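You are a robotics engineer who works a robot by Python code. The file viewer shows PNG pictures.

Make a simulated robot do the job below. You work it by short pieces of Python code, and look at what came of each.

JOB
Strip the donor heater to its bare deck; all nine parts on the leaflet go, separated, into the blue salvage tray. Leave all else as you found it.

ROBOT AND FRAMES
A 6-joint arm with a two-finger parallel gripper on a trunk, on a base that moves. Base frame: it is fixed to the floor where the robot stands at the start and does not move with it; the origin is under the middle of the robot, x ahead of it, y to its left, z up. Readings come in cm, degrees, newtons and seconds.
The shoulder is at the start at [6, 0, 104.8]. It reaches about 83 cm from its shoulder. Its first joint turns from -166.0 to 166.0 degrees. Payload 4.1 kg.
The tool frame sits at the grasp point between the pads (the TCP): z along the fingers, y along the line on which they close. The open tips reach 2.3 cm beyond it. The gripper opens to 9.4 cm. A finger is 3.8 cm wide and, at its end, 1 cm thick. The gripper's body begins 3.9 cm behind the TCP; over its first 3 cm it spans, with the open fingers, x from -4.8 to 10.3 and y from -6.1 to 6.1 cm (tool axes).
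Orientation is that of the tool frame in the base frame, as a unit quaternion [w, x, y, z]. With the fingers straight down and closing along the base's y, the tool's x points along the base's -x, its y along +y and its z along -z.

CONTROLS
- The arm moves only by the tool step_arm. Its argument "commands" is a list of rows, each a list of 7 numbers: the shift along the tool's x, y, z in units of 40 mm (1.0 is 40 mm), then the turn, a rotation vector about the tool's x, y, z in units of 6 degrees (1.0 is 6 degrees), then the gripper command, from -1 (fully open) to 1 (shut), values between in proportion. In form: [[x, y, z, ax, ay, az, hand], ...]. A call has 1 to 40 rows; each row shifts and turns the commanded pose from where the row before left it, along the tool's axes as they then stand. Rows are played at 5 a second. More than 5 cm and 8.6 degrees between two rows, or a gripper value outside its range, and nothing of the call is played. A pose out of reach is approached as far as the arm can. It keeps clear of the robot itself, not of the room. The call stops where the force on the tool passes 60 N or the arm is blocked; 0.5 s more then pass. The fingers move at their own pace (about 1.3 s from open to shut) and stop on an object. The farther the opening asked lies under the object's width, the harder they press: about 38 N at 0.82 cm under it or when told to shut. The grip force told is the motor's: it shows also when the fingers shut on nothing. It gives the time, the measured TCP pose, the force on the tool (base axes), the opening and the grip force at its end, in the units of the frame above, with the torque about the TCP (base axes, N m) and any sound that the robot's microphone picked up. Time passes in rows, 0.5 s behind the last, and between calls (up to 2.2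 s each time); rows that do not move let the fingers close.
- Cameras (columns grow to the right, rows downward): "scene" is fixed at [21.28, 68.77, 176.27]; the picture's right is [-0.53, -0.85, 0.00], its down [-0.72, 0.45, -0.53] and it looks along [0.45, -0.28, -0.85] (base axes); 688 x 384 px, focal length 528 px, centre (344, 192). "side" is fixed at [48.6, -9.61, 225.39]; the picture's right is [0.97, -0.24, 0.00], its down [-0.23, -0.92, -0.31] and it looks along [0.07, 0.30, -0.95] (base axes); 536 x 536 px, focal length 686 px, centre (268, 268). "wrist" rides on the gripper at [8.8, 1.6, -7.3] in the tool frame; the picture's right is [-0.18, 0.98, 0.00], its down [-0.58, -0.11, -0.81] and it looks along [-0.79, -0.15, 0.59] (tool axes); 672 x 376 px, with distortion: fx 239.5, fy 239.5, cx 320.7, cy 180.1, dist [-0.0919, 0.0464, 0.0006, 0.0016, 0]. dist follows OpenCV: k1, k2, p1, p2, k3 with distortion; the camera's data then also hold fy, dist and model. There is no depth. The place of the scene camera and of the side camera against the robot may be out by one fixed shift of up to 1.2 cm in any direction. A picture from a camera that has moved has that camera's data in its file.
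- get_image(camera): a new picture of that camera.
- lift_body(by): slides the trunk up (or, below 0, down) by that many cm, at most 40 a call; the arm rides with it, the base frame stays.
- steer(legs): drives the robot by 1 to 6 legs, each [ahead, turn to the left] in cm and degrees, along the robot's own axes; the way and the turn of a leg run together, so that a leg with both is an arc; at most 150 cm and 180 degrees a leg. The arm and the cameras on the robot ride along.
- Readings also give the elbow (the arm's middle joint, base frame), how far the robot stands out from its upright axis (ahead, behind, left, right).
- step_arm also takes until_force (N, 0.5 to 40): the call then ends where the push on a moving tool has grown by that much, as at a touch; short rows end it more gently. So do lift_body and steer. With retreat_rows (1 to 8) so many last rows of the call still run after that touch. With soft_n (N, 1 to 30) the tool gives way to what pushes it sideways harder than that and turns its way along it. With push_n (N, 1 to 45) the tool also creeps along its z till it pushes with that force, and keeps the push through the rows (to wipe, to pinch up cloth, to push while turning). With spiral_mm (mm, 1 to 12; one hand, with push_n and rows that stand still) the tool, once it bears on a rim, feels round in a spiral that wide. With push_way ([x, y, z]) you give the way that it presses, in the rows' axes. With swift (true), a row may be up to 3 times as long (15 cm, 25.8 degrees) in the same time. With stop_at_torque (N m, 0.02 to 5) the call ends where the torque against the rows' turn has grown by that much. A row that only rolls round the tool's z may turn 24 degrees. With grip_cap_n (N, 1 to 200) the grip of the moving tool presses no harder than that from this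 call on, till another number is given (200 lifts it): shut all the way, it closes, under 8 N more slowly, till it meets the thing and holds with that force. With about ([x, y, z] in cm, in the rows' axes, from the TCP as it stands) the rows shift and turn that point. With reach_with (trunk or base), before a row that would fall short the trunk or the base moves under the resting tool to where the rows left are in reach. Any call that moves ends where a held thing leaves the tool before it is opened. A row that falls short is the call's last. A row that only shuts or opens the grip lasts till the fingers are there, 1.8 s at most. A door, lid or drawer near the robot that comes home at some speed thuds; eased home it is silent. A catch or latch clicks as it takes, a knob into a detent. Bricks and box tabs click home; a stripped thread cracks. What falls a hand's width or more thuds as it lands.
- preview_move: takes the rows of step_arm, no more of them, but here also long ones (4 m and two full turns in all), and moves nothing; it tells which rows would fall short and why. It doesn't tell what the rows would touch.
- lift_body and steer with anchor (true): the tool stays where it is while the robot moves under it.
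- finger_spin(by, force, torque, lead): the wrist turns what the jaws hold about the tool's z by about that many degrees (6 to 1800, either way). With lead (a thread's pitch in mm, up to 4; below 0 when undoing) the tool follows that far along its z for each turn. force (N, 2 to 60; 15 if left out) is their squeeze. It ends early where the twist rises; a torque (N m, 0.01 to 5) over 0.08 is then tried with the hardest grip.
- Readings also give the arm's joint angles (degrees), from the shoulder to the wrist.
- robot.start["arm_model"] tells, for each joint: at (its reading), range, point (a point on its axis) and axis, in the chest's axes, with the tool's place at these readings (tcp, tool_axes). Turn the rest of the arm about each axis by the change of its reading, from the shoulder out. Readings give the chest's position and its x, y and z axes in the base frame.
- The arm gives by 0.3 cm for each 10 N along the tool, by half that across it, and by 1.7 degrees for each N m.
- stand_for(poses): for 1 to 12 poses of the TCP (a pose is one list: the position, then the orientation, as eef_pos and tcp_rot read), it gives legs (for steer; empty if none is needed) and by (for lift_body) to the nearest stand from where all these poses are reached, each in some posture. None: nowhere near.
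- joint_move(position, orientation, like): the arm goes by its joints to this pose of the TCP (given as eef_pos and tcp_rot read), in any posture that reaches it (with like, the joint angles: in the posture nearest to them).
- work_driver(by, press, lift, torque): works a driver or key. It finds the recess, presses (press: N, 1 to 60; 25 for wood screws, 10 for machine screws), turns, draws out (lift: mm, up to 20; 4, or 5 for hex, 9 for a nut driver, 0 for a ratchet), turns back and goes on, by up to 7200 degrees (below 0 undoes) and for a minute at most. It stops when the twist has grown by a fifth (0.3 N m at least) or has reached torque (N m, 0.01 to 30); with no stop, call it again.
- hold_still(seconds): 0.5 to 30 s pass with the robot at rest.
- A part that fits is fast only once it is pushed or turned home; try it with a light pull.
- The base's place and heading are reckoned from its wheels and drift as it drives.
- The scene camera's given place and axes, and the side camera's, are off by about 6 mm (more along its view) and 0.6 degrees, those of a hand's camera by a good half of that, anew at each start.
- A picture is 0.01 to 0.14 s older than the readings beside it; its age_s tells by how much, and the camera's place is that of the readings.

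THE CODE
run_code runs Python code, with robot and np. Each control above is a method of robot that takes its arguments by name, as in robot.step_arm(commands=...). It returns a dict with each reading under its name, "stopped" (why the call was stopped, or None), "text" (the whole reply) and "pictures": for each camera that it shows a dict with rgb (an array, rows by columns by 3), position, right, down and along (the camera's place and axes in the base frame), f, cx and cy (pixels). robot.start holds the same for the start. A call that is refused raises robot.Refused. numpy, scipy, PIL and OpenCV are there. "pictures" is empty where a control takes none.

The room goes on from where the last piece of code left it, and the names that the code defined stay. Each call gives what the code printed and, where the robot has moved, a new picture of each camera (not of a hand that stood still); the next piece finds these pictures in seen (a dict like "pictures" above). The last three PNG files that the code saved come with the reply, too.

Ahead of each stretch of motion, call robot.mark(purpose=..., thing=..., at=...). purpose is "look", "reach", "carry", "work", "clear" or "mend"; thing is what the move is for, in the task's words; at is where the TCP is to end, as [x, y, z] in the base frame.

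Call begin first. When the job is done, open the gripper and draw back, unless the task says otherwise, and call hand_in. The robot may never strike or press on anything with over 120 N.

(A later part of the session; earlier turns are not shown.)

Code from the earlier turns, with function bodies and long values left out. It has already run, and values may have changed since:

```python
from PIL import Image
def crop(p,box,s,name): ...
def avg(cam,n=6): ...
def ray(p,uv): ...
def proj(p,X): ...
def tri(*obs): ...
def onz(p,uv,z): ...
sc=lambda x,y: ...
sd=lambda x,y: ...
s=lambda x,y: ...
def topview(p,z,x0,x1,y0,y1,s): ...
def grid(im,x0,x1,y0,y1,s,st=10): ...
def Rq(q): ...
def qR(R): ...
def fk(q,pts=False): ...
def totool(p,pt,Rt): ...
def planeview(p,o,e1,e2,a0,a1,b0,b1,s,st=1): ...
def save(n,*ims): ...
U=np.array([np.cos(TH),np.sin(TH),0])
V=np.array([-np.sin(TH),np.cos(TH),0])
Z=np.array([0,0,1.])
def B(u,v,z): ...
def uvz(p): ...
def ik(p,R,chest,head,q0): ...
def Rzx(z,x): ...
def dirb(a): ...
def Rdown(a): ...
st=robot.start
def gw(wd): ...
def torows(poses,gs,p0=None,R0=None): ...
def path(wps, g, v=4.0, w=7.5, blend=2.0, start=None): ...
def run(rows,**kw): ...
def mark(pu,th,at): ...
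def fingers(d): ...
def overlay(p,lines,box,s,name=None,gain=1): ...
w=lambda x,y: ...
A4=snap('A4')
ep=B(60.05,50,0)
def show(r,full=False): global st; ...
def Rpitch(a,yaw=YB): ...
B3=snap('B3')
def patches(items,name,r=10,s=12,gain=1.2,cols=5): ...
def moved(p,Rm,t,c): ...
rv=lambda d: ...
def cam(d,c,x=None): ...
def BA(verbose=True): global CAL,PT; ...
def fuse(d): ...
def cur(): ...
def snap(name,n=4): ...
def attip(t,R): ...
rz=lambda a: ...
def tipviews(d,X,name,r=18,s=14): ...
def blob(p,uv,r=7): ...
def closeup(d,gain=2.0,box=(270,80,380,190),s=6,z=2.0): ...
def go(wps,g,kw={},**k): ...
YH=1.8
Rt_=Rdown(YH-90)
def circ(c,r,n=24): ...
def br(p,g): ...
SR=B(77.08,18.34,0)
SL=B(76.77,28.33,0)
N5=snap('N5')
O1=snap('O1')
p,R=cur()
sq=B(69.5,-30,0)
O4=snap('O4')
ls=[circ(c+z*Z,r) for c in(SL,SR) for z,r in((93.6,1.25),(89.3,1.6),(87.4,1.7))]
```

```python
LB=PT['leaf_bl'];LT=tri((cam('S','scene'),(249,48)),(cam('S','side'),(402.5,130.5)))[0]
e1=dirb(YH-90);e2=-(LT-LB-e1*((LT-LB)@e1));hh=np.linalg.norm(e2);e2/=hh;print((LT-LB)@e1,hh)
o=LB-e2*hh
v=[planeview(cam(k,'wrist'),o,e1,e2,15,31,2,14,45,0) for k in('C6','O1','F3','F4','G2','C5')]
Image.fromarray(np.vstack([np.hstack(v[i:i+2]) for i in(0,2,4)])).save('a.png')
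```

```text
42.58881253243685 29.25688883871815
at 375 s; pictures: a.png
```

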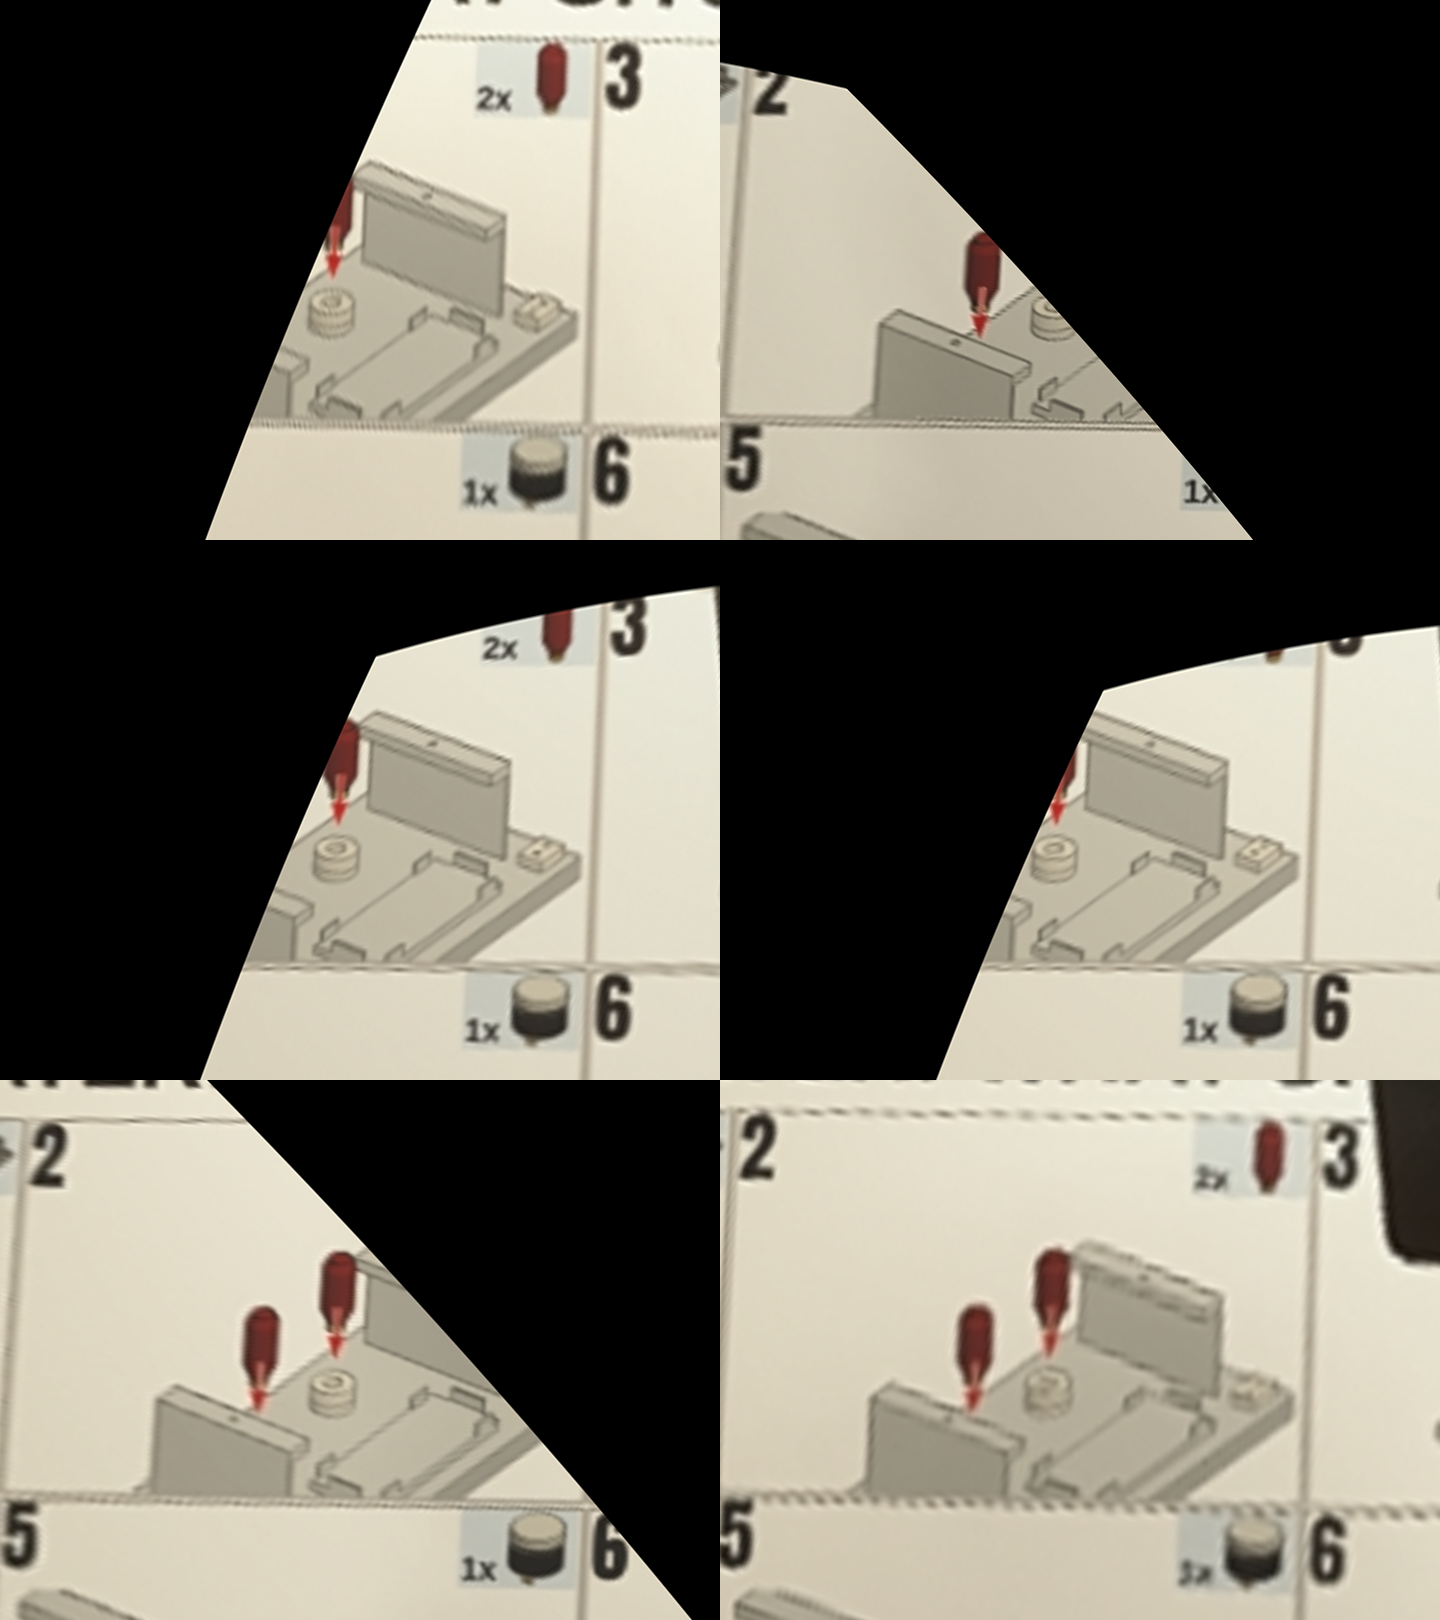

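```python
CH=np.array(st['chest position'])
for yaw in(-20,-28,-35):
  for tcp in(B(77,-10.3,89.3),B(74.6,-15,89.3)):
    q=np.array([70,40,0,86,0,55,-150.]);qs=[]
    for t in np.linspace(0,1,9):
        q,e=ik((SR+104*Z)*(1-t)+tcp*t,Rpitch(58*min(1,t*1.3),yaw),CH,115,q);qs.append(q)
    qs=np.array(qs);print(yaw,uvz(tcp),q,'min J5',qs[:,5].min().round(),'J6',qs[:,6].min().round())
p,R=cur()
mark('clear','left sleeve',p+7*Z)
run([[0]*6+[gw(5.6)]])
BR=B(77.03,18.36,0);BL=B(76.72,28.35,0)
mark('reach','right bulb',BR+94.3*Z)
go([(p+5.5*Z,R,2.5),(B(71,-20,101.5),Rdown(-102)),(B(76.5,14,102.5),Rdown(-160)),(BR+101.5*Z,Rdown(-170),3),(BR+99.0*Z,Rdown(-170),1.5)],lambda q:gw(5.6) if q[2]<99 and q@V<0 else gw(4.2))
P1=snap('P1')
overlay(cam(P1,'wrist'),[circ(BR+z*Z,r) for z,r in((94.1,1.25),(89.2,1.6),(87.4,1.7))],(200,0,440,220),5,'a.png',1.3);
```

```text
-20 [ 77.  -10.3  89.3] [  99.33   51.08    0.    120.77 -167.29   50.04   -2.1 ] min J5 19.0 J6 -139.0
-20 [ 74.6 -15.   89.3] [ 107.89   50.5     0.    123.31 -176.86   51.84   -0.4 ] min J5 18.0 J6 -139.0
-28 [ 77.  -10.3  89.3] [  96.07   51.38    0.    119.55 -154.57   49.72   -4.57] min J5 24.0 J6 -131.0
-28 [ 74.6 -15.   89.3] [ 104.38   50.63    0.    122.7  -164.36   51.58   -2.11] min J5 22.0 J6 -131.0
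-35 [ 77.  -10.3  89.3] [  93.48   51.81    0.    117.85 -143.38   49.48   -7.24] min J5 28.0 J6 -124.0
-35 [ 74.6 -15.   89.3] [ 101.49   50.9     0.    121.52 -153.37   51.17   -3.99] min J5 26.0 J6 -124.0
t 375.4 uvz [ 69.43 -29.91  92.71] z [0.001, -0.002, -1.0] yaw -88.1 F [0.0, 0.5, -0.4] T [0.0, -0.02, 0.0] w 5.56 g 0.0 q [126.8, 47.9, 0.0, 89.9, -0.1, 42.0, -127.9] ['mean force: [0.03, 0.1, -0.01]']
t 379.5 uvz [77.07 18.45 99.  ] z [-0.003, 0.004, -1.0] yaw -169.9 F [0.4, -0.6, -0.6] T [-0.02, 0.02, 0.05] w 4.1 g 0.0 q [70.2, 42.5, 0.0, 86.8, 0.4, 50.8, 10.3] []
at 380 s; pictures: scene, wrist, side, a.png
```

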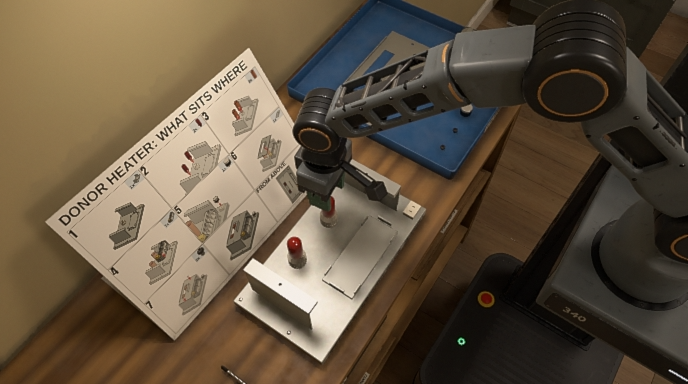

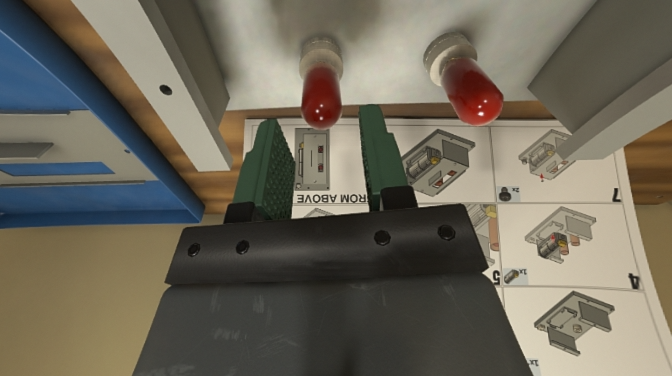

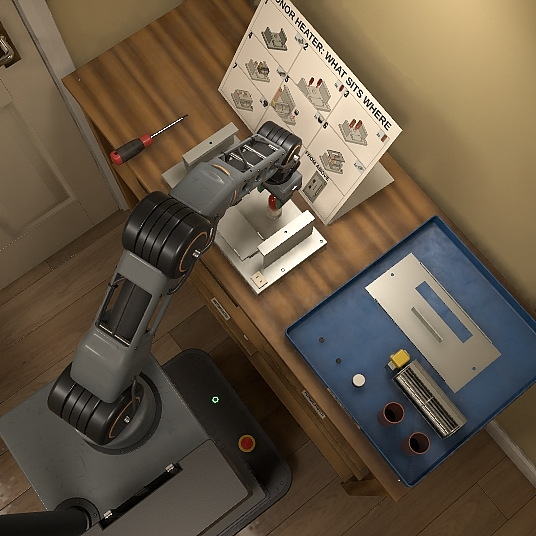

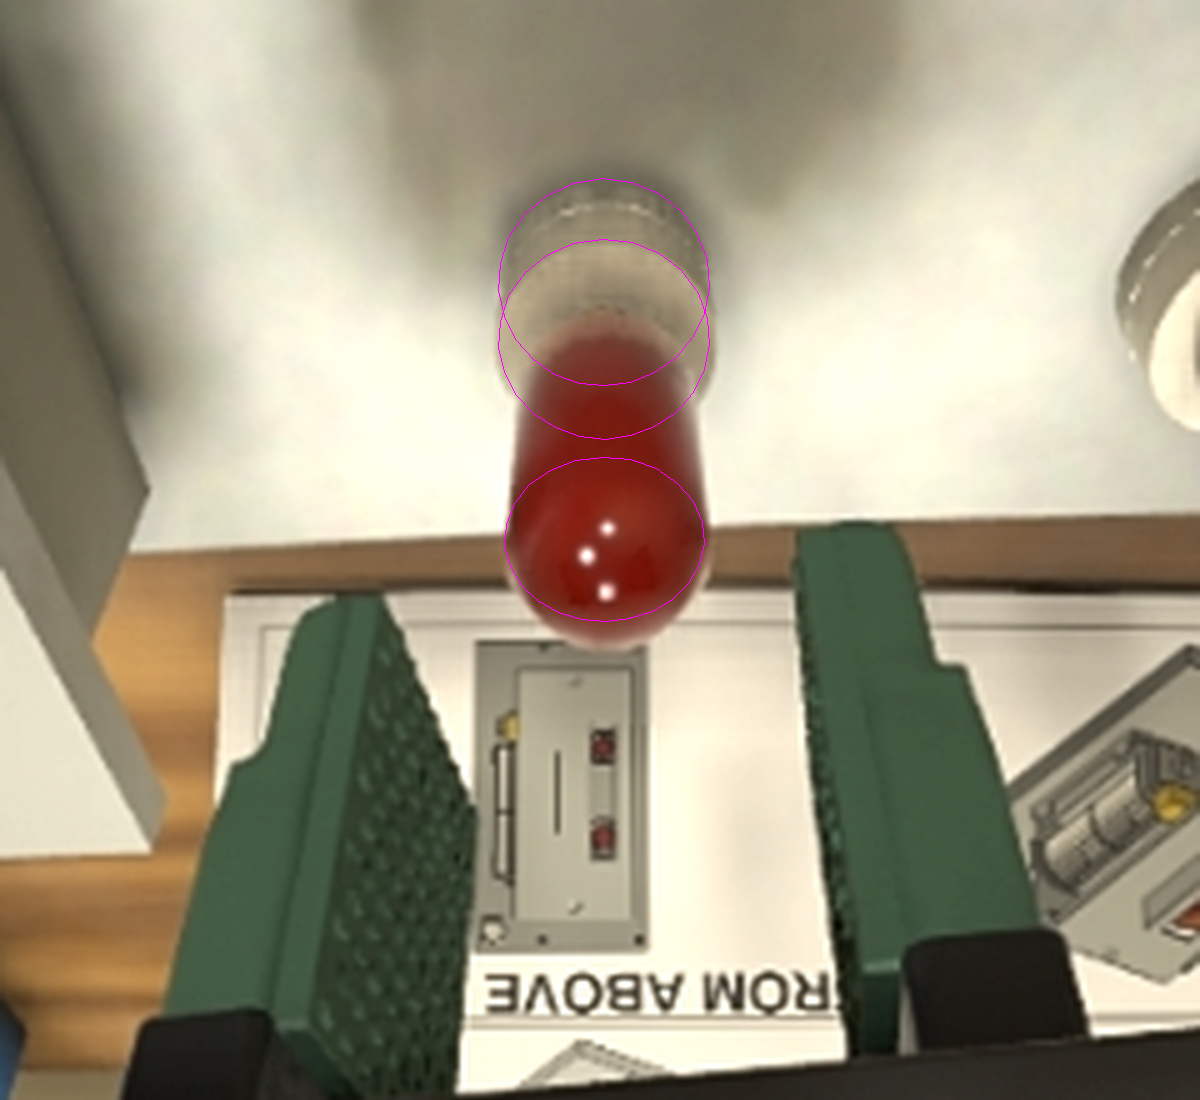

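```python
BR=B(77.03,18.39,0)
go([(BR+94.3*Z,Rdown(-170),1.3)],gw(3.6))
P2=snap('P2')
mark('work','right bulb',BR+96*Z)
show(robot.finger_spin(by=-1440,force=12,lead=-2.8))
P3=snap('P3')
save('a.png',overlay(cam(P2,'wrist'),[P2['p']],(240,20,400,220),4,gain=1.3),overlay(cam(P3,'wrist'),[P3['p']],(240,20,400,220),4,gain=1.3))
```

```text
t 381.0 uvz [76.95 18.19 94.26] z [0.002, -0.0, -1.0] yaw -170.0 F [0.3, 0.0, 0.4] T [-0.01, 0.01, 0.02] w 3.75 g 0.1 q [70.2, 47.6, 0.0, 87.1, -0.2, 45.2, 10.7] []
t 427.9 uvz [77.14 18.25 95.61] z [-0.004, 0.009, -1.0] yaw -8.5 F [-0.2, 0.8, -0.9] T [0.01, 0.02, 0.01] w 2.53 g 9.9 q [70.4, 46.3, 0.0, 86.8, 0.6, 46.9, -151.7] ['fingers rolled: -1061.0', 'strokes: 8', 'stopped: it has come off its thread and is still held']
at 428 s; pictures: scene, wrist, side, a.png
```

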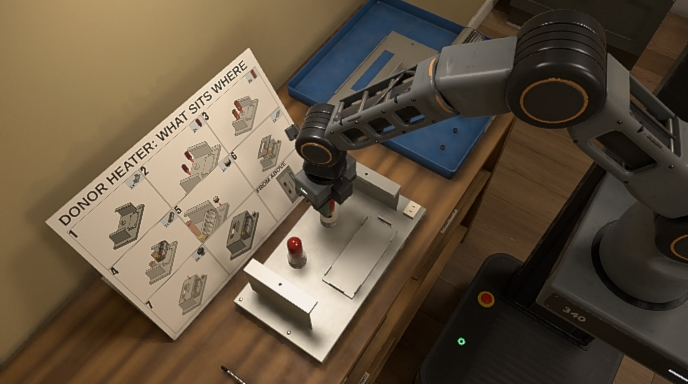

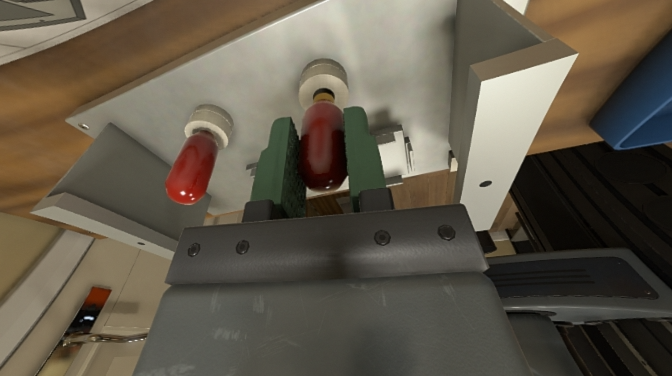

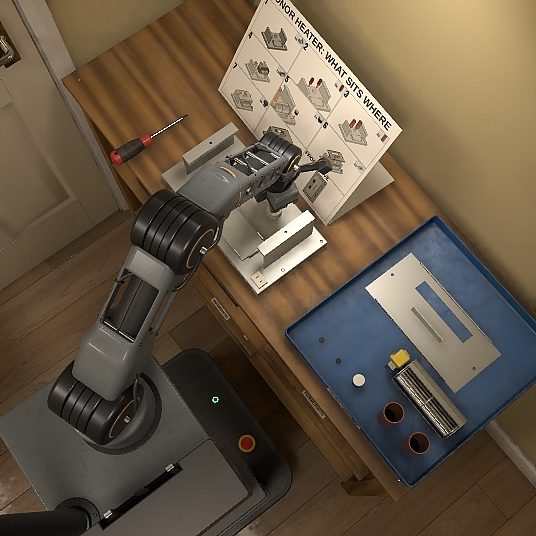

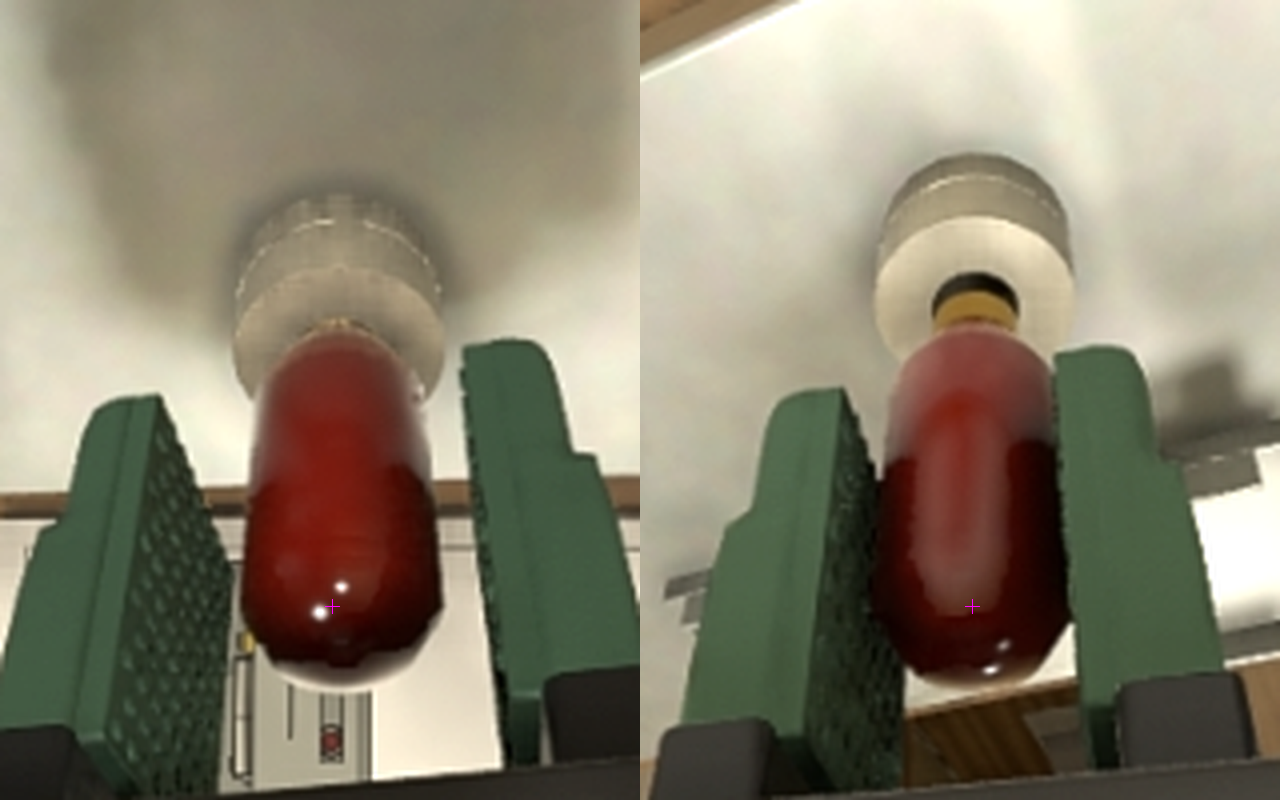

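```python
p,R=cur();bq=B(76.8,-10.4,0);Rb=Rpitch(60,-36)
mark('carry','right bulb',bq+88.9*Z)
go([(BR+98*Z,R,1),(BR+104.5*Z,Rpitch(0,-28),2),(B(76.8,6,105),Rpitch(30,-38)),(B(76.8,-8,101),Rpitch(54,-37)),(bq+96*Z,Rb,2.5),(bq+89.9*Z,Rb,2)],1,kw=dict(grip_cap_n=13),v=3.5,w=6)
Q1=snap('Q1')
go([(bq+88.3*Z,Rb,.14)],1,kw=dict(until_force=2),blend=1)
Q2=snap('Q2')
save('a.png',overlay(Q1['wrist'],[],(240,20,400,220),4,gain=1.6),overlay(Q2['wrist'],[],(240,20,400,220),4,gain=1.6))
crop(Q2['side'],(270,270,420,420),6,'b.png')
```

```text
t 432.8 uvz [ 76.83 -10.59  89.91] z [0.701, -0.506, -0.503] yaw -36.1 F [0.3, -0.4, 0.0] T [0.01, -0.01, -0.02] w 2.53 g 11.3 q [93.1, 51.4, 0.0, 118.5, -142.5, 51.6, -6.9] []
t 434.9 uvz [ 76.94 -10.36  89.2 ] z [0.703, -0.509, -0.496] yaw -35.9 F [-0.7, -1.2, 0.8] T [0.02, 0.02, 0.02] w 2.53 g 11.1 q [92.9, 53.0, 0.0, 117.7, -142.6, 52.6, -6.6] ["stopped in row 8: the force on the tool changed by as much as was asked; the commanded pose now lies on the row's line, as far along as the tool got"]
at 435 s; pictures: scene, wrist, side, a.png, b.png
```

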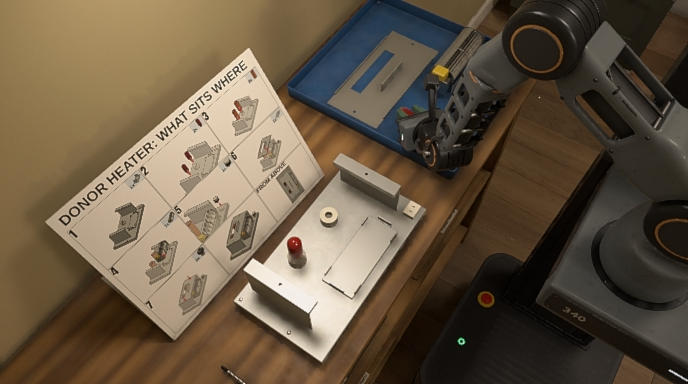

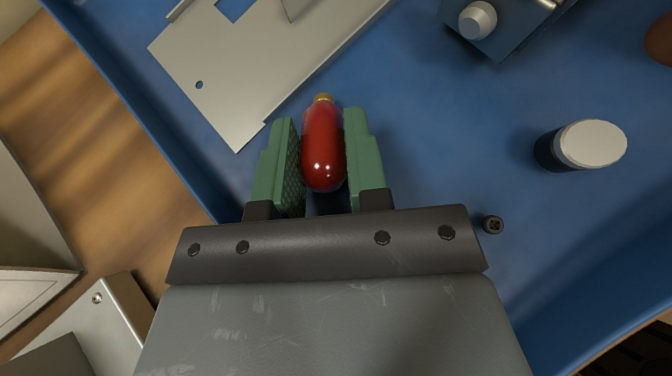

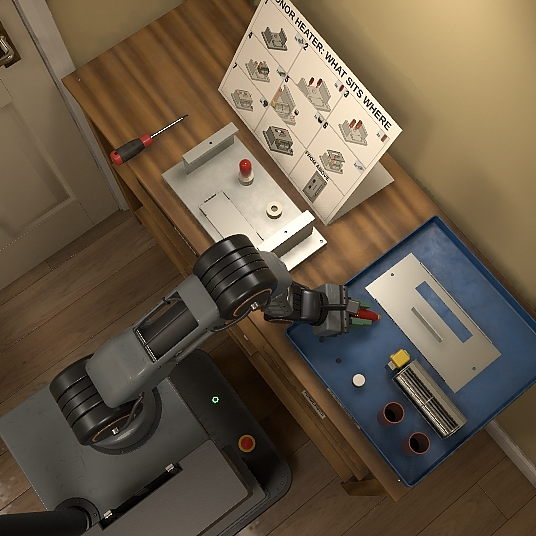

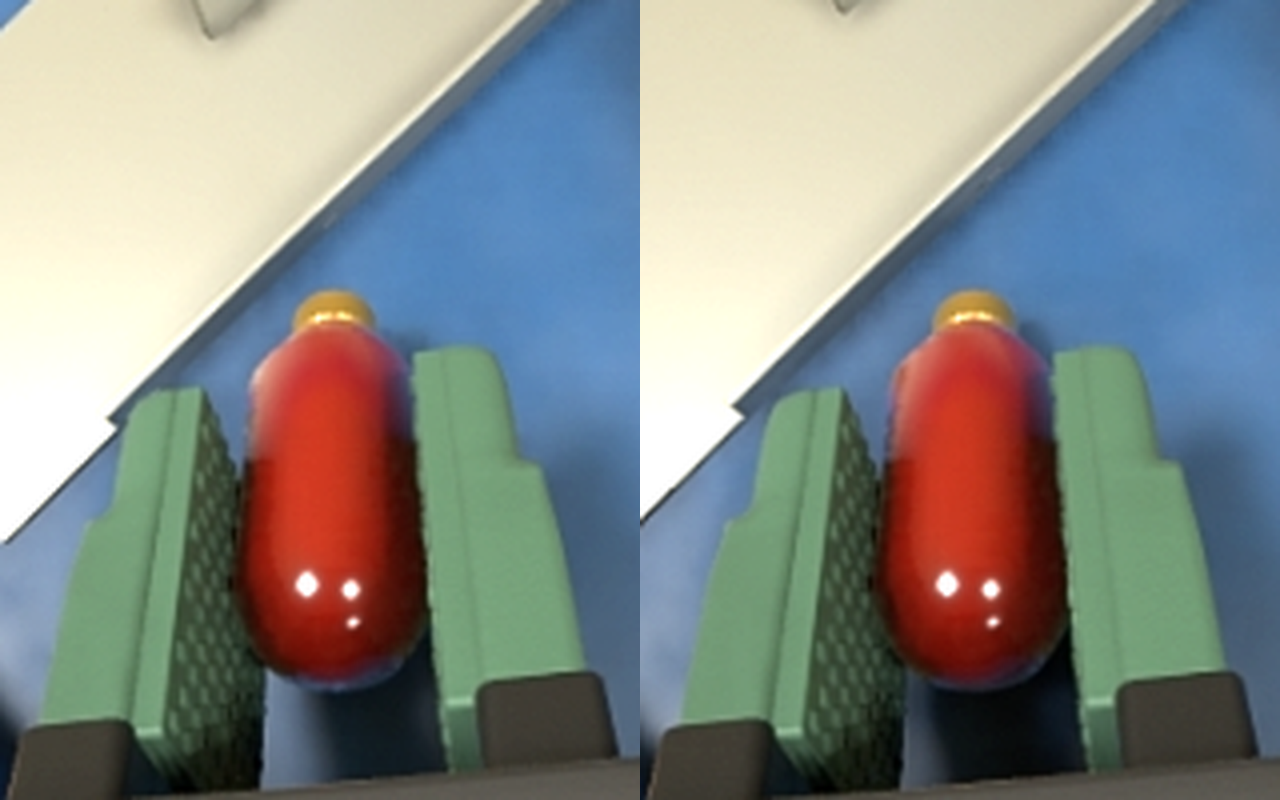

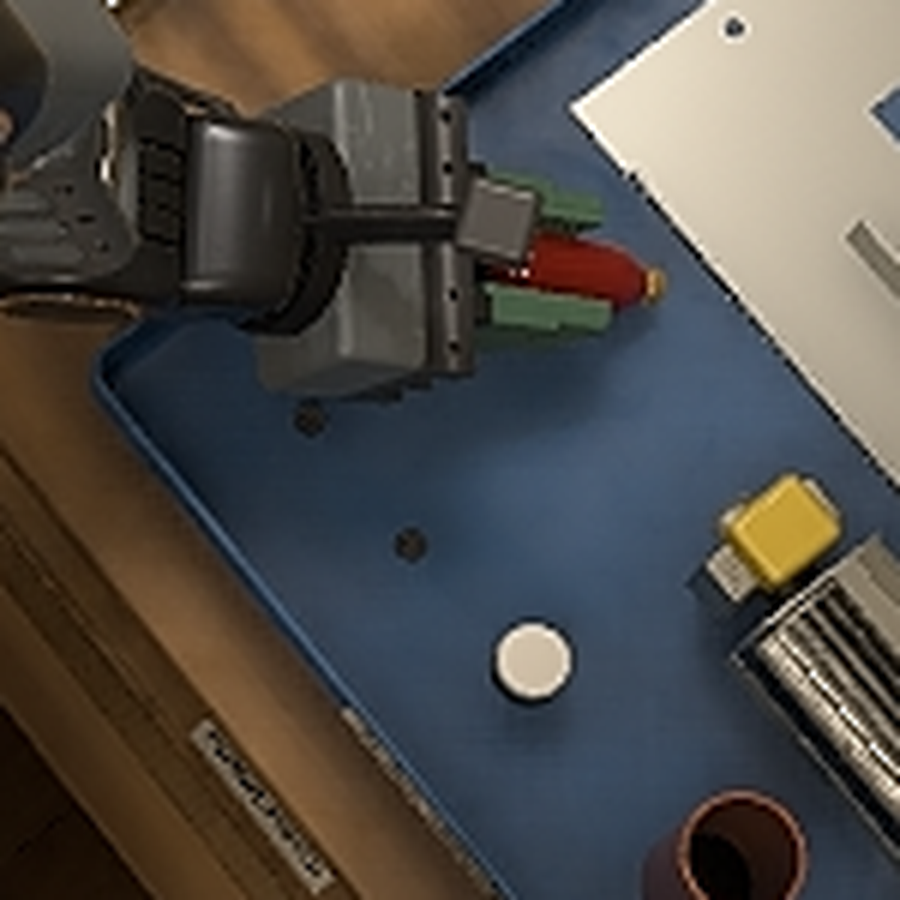

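```python
p,R=cur()
mark('clear','right bulb',p+8*Z)
run([[0]*6+[gw(x)] for x in(2.9,2.9,3.6)])
Q3=snap('Q3')
mark('reach','left bulb',BL+94.3*Z)
go([(p+5*Z,R,2),(B(76.8,-7,101),Rpitch(50,-40)),(B(76.8,8,104),Rpitch(24,-45)@rz(35)),(B(76.7,24,103),Rdown(-135)),(BL+101.5*Z,Rdown(-160),3),(BL+99.0*Z,Rdown(-160),1.5)],gw(3.8),w=7.5)
Q4=snap('Q4')
save('a.png',overlay(Q3['wrist'],[],(240,0,400,220),4,gain=1.6),overlay(cam(Q4,'wrist'),[circ(BL+z*Z,r) for z,r in((94.1,1.25),(89.2,1.6),(87.4,1.7))],(240,0,400,220),4,None,1.3))
```

```text
t 435.9 uvz [ 76.94 -10.36  89.18] z [0.703, -0.508, -0.497] yaw -35.9 F [0.1, 0.0, -0.1] T [-0.02, -0.01, 0.04] w 3.58 g 0.2 q [93.0, 52.9, 0.0, 117.7, -142.7, 52.4, -6.6] ['mean force: [0.32, -0.27, 0.35]']
t 441.5 uvz [76.63 28.48 98.92] z [0.006, -0.004, -1.0] yaw -159.9 F [0.0, 0.1, 0.4] T [-0.02, -0.03, -0.02] w 3.86 g 0.0 q [60.2, 49.3, 0.0, 74.4, -0.3, 56.1, 10.6] []
at 442 s; pictures: scene, wrist, side, a.png
```

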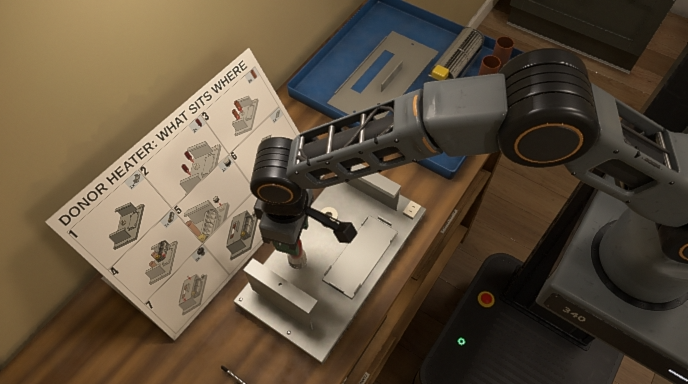

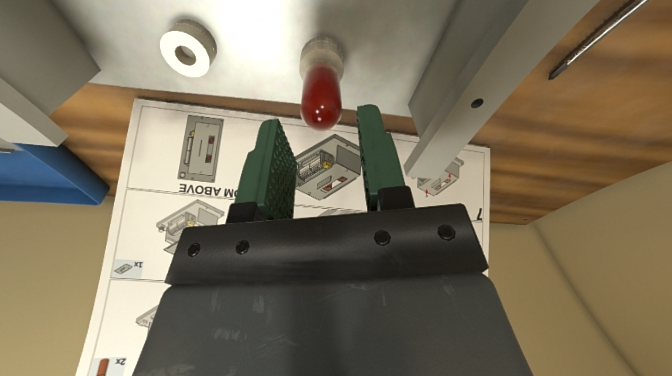

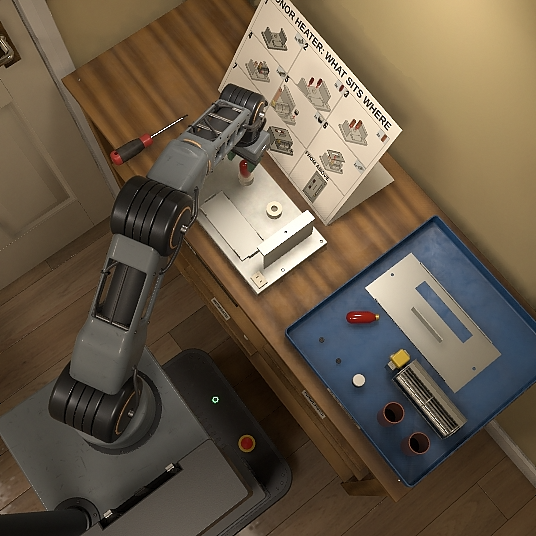

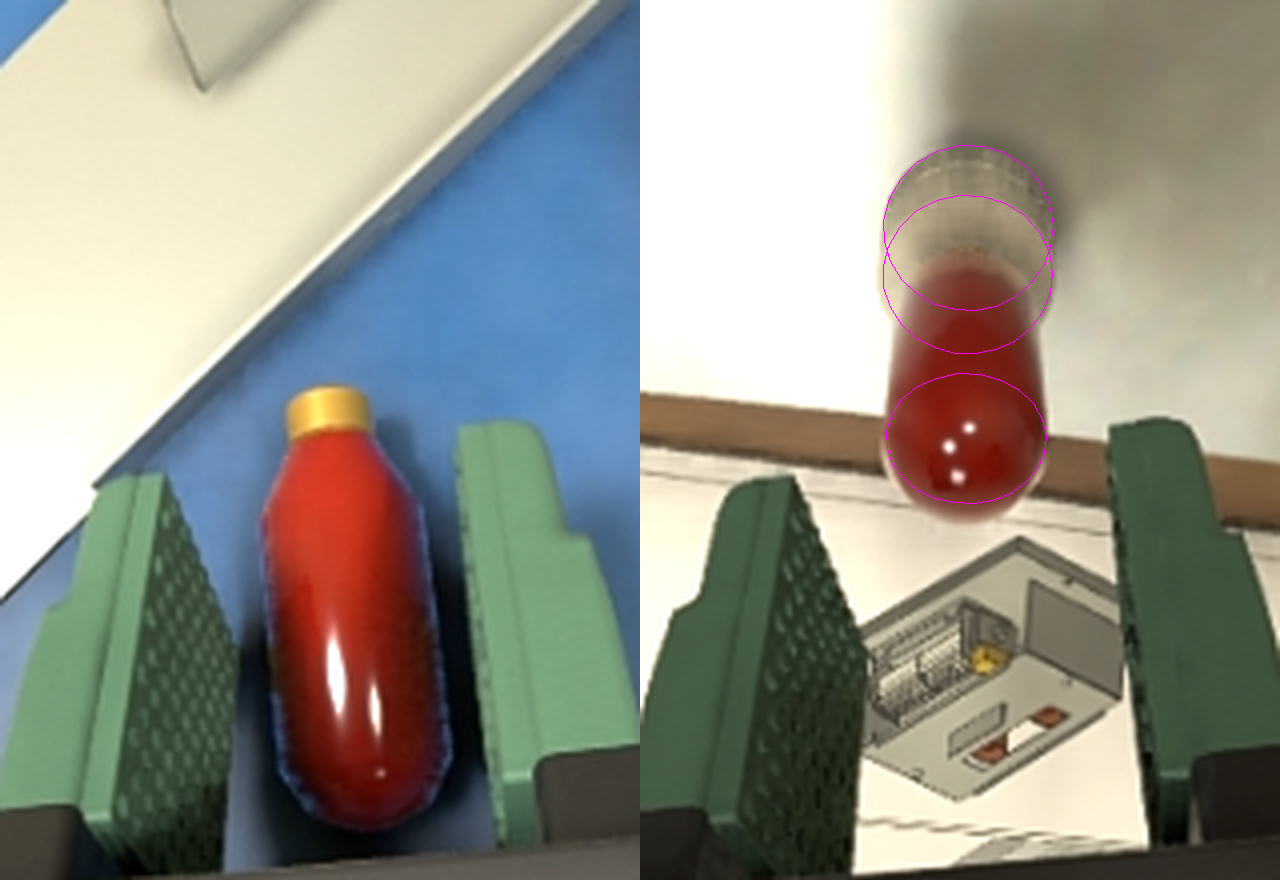

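```python
go([(BL+94.3*Z,Rdown(-160),1.3)],gw(3.8))
mark('work','left bulb',BL+95.6*Z)
show(robot.finger_spin(by=-1440,force=12,lead=-2.8))
R1=snap('R1')
save('a.png',overlay(cam(R1,'wrist'),[R1['p']],(240,20,400,220),4,gain=1.3))
save('b.png',planeview(cam(R1,'side'),B(0,0,86.6),-V,-U,0,30,-88,-60,28,2))
```

```text
t 443.0 uvz [76.72 28.27 94.32] z [-0.006, -0.002, -1.0] yaw -159.9 F [0.1, -0.1, -1.0] T [0.0, 0.01, -0.02] w 3.86 g 0.0 q [60.5, 54.4, 0.0, 73.9, 0.2, 52.2, 10.0] []
t 491.4 uvz [77.   28.25 95.59] z [-0.0, -0.01, -1.0] yaw 1.3 F [0.6, -0.2, -0.8] T [0.0, -0.02, -0.01] w 2.55 g 10.0 q [60.4, 53.1, 0.0, 73.6, -0.5, 53.6, -150.8] ['fingers rolled: -1061.0', 'strokes: 8', 'stopped: it has come off its thread and is still held']
at 491 s; pictures: scene, wrist, side, a.png, b.png
```

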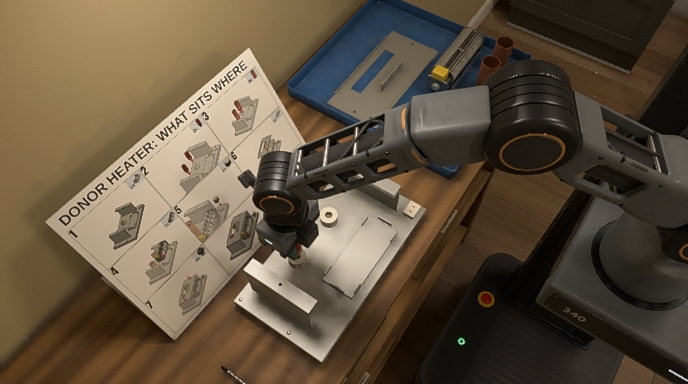

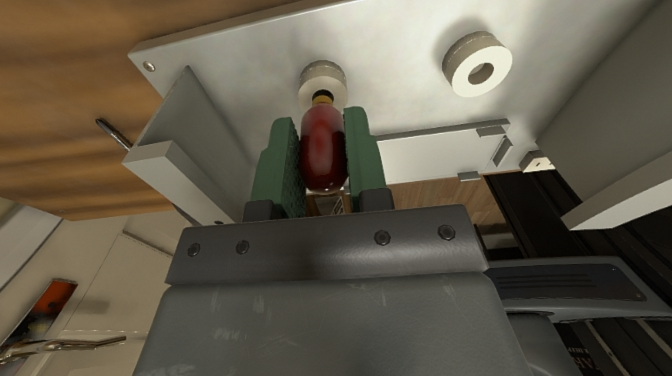

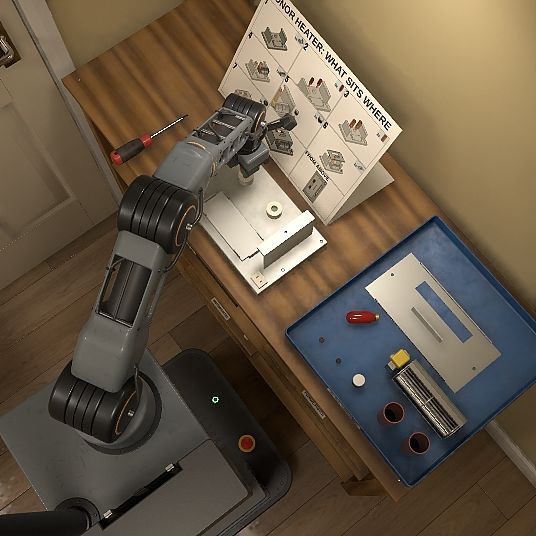

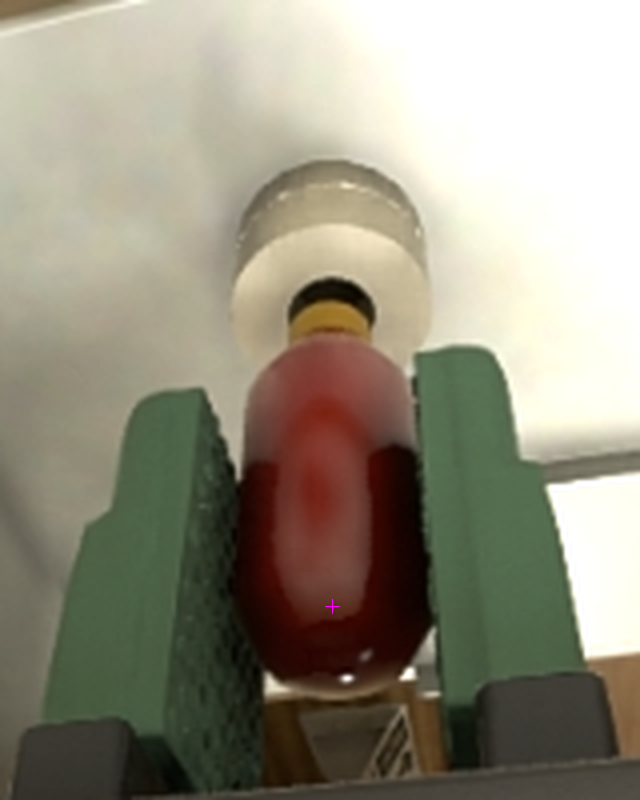

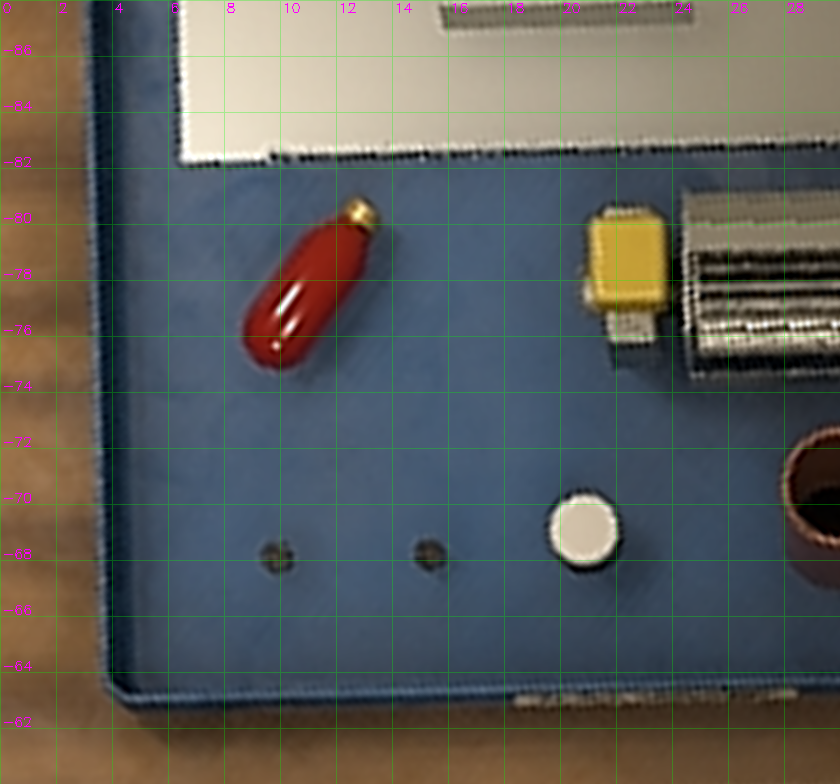

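```python
p,R=cur();bq=B(74.2,-14.9,0);Rb=Rpitch(60,-37)
mark('carry','left bulb',bq+89.1*Z)
go([(BL+98*Z,R,1),(BL+104.5*Z,Rpitch(0,-22),2),(B(76,7,105),Rpitch(30,-38)),(B(74.4,-12,101),Rpitch(54,-38)),(bq+96*Z,Rb,2.5),(bq+89.9*Z,Rb,2)],1,kw=dict(grip_cap_n=13),v=3.5,w=6)
R2=snap('R2')
go([(bq+88.4*Z,Rb,.14)],1,kw=dict(until_force=2),blend=1)
R3=snap('R3')
p,R=cur()
assert p[2]<89.6 and st['gripper_width']>2.3
mark('clear','left bulb',p+8*Z)
run([[0]*6+[gw(x)] for x in(2.9,2.9,3.6)])
R4=snap('R4')
```

```text
t 496.8 uvz [ 74.06 -14.91  89.93] z [0.688, -0.523, -0.503] yaw -36.9 F [-0.4, 0.3, -0.9] T [-0.02, -0.07, -0.02] w 2.54 g 11.8 q [100.5, 50.6, 0.0, 122.4, -150.4, 53.6, -4.2] []
t 499.6 uvz [ 74.16 -14.73  88.67] z [0.698, -0.519, -0.494] yaw -36.8 F [0.3, -0.4, 0.8] T [0.0, -0.03, -0.01] w 2.54 g 10.6 q [100.5, 52.9, 0.0, 121.4, -151.5, 55.2, -3.0] ["stopped in row 11: the force on the tool changed by as much as was asked; the commanded pose now lies on the row's line, as far along as the tool got"]
t 500.6 uvz [ 74.14 -14.7   88.65] z [0.697, -0.517, -0.497] yaw -37.1 F [0.0, -0.4, -0.6] T [-0.04, -0.01, -0.02] w 3.61 g 0.2 q [100.4, 52.9, 0.0, 121.4, -151.4, 55.2, -2.9] ['mean force: [0.19, -0.22, 0.17]']
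at 501 s; pictures: scene, wrist, side
```

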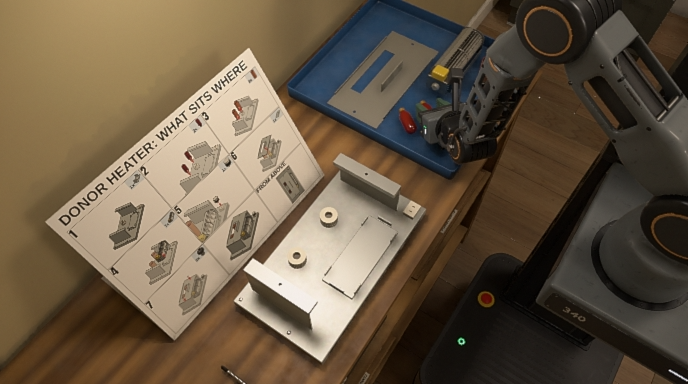

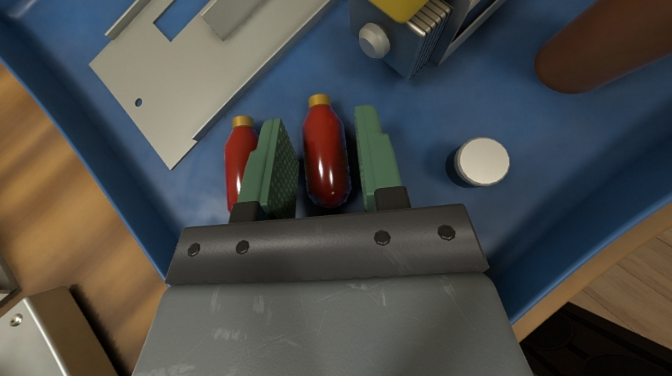

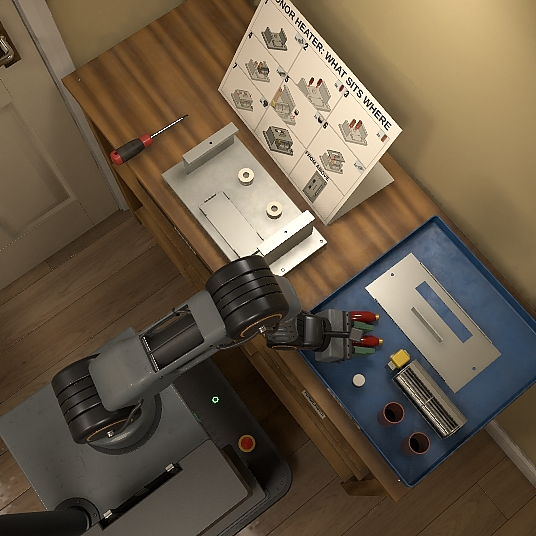

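```python
p,R=cur()
mark('reach','screwdriver',ep+87.55*Z)
go([(p+5*Z,R,2),(B(73.5,-10,101),Rpitch(50,-38)),(B(68,20,103),Rpitch(20,-20)),(B(61,46,102),Rdown(0)),(ep+97*Z,Rdown(1.9),3),(ep+91.5*Z,Rdown(1.9),2)],lambda q:gw(3.6) if q[2]<94 and q@V<0 else gw(5.8))
T1=snap('T1')
save('a.png',planeview(cam(T1,'wrist'),ep+86.35*Z,dirb(1.9),-dirb(91.9),-9,9,-4,4,45),planeview(cam(B3,'wrist'),ep+86.35*Z,dirb(1.9),-dirb(91.9),-9,9,-4,4,45))
```

```text
t 506.1 uvz [60.32 49.84 91.78] z [-0.002, 0.0, -1.0] yaw 2.0 F [-0.5, -0.1, 0.6] T [-0.02, -0.03, 0.04] w 5.79 g 0.1 q [33.3, 63.1, 0.0, 61.5, 0.0, 55.4, -124.6] []
at 506 s; pictures: scene, wrist, side, a.png
```

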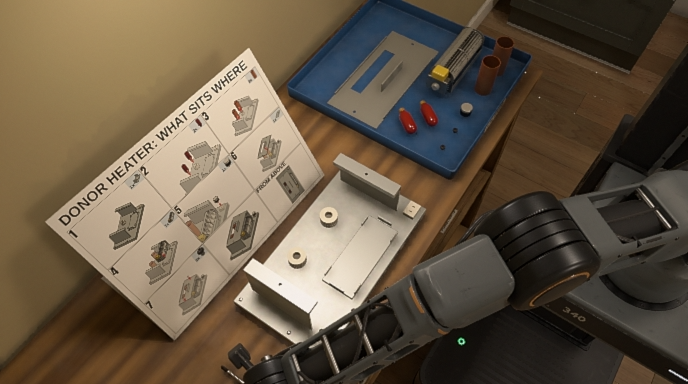

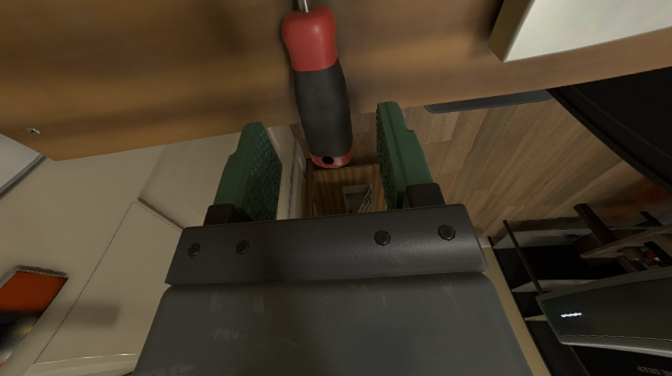

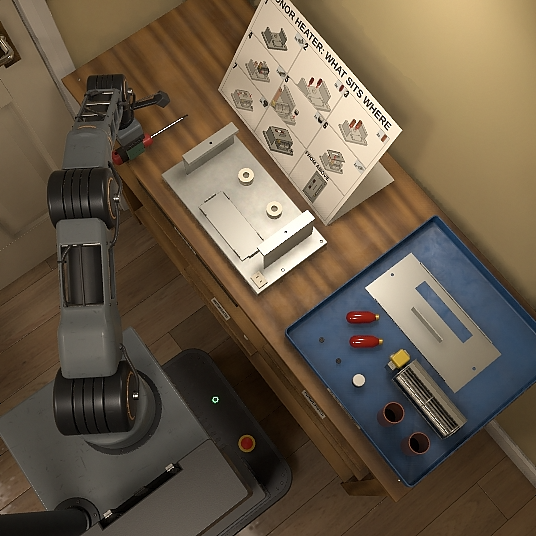

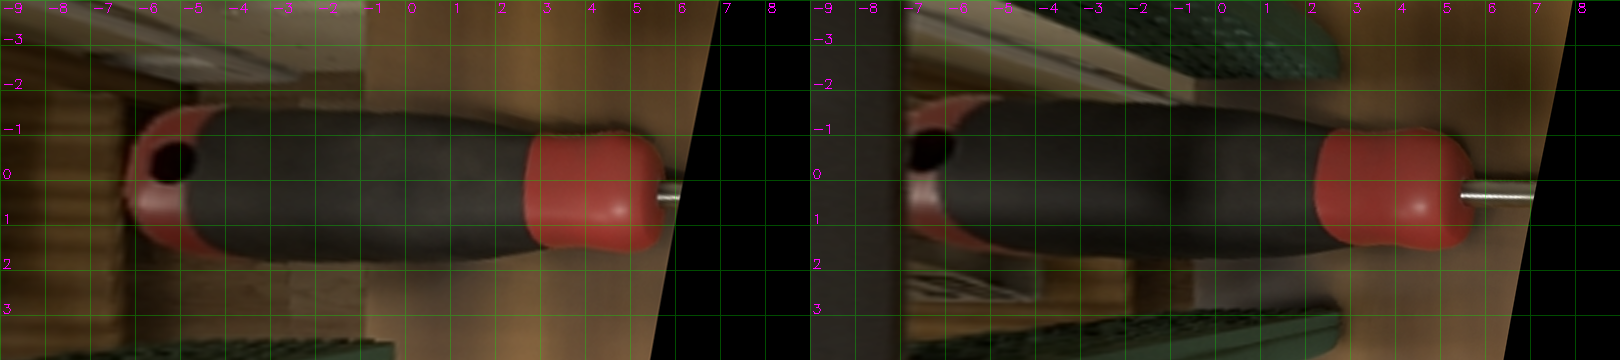

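```python
e2_=B(60.1,49.87,0)
go([(e2_+88.3*Z,Rdown(1.9),1.3),(e2_+87.6*Z,Rdown(1.9),.5)],gw(5.8))
run([[0]*6+[1]]*2,grip_cap_n=200);T2=snap('T2')
assert 3.0<st['gripper_width']<3.5
mark('carry','screwdriver',A4['p'])
p,R=cur()
go([(p+3*Z,R,1.5),(B(62.5,51.5,94),Rdown(-20),2)],1)
show(robot.steer(legs=[[46,0]],anchor=True))
print(uvz([*st['robot x, y, heading'][:2],0]),st['robot x, y, heading'])
T3=snap('T3')
overlay(cam(T3,'wrist'),[PT['tC'],PT['tS'],PT['dFL']],(0,0,672,250),2,'a.png');
```

```text
t 507.7 uvz [60.12 49.95 87.59] z [-0.0, -0.002, -1.0] yaw 2.0 F [-0.3, 0.4, -0.4] T [0.01, 0.02, 0.02] w 5.79 g 0.1 q [33.2, 68.1, 0.0, 59.6, 0.0, 52.3, -124.5] []
t 508.9 uvz [60.12 49.95 87.58] z [-0.0, -0.002, -1.0] yaw 2.0 F [0.1, 0.1, -0.5] T [0.0, -0.01, -0.04] w 3.27 g 37.7 q [33.2, 68.1, 0.0, 59.6, 0.0, 52.3, -124.4] ['mean force: [-0.24, 0.01, 0.26]']
t 510.8 uvz [62.43 51.44 94.07] z [0.0, 0.006, -1.0] yaw -20.5 F [-0.5, 0.6, 1.1] T [-0.01, 0.06, 0.06] w 3.26 g 38.6 q [34.4, 66.1, 0.0, 51.4, 0.2, 62.2, -103.3] []
t 520.4 uvz [62.31 51.51 94.14] z [-0.006, 0.002, -1.0] yaw -20.3 F [1.0, 0.0, -1.0] T [0.02, 0.03, 0.02] w 3.26 g 38.0 q [81.8, 27.6, 0.0, 127.3, 0.1, 25.3, -150.9] []
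[27.3 39.8  0. ] [8.59, 47.49, 114.9]
at 520 s; pictures: scene, wrist, side, a.png
```

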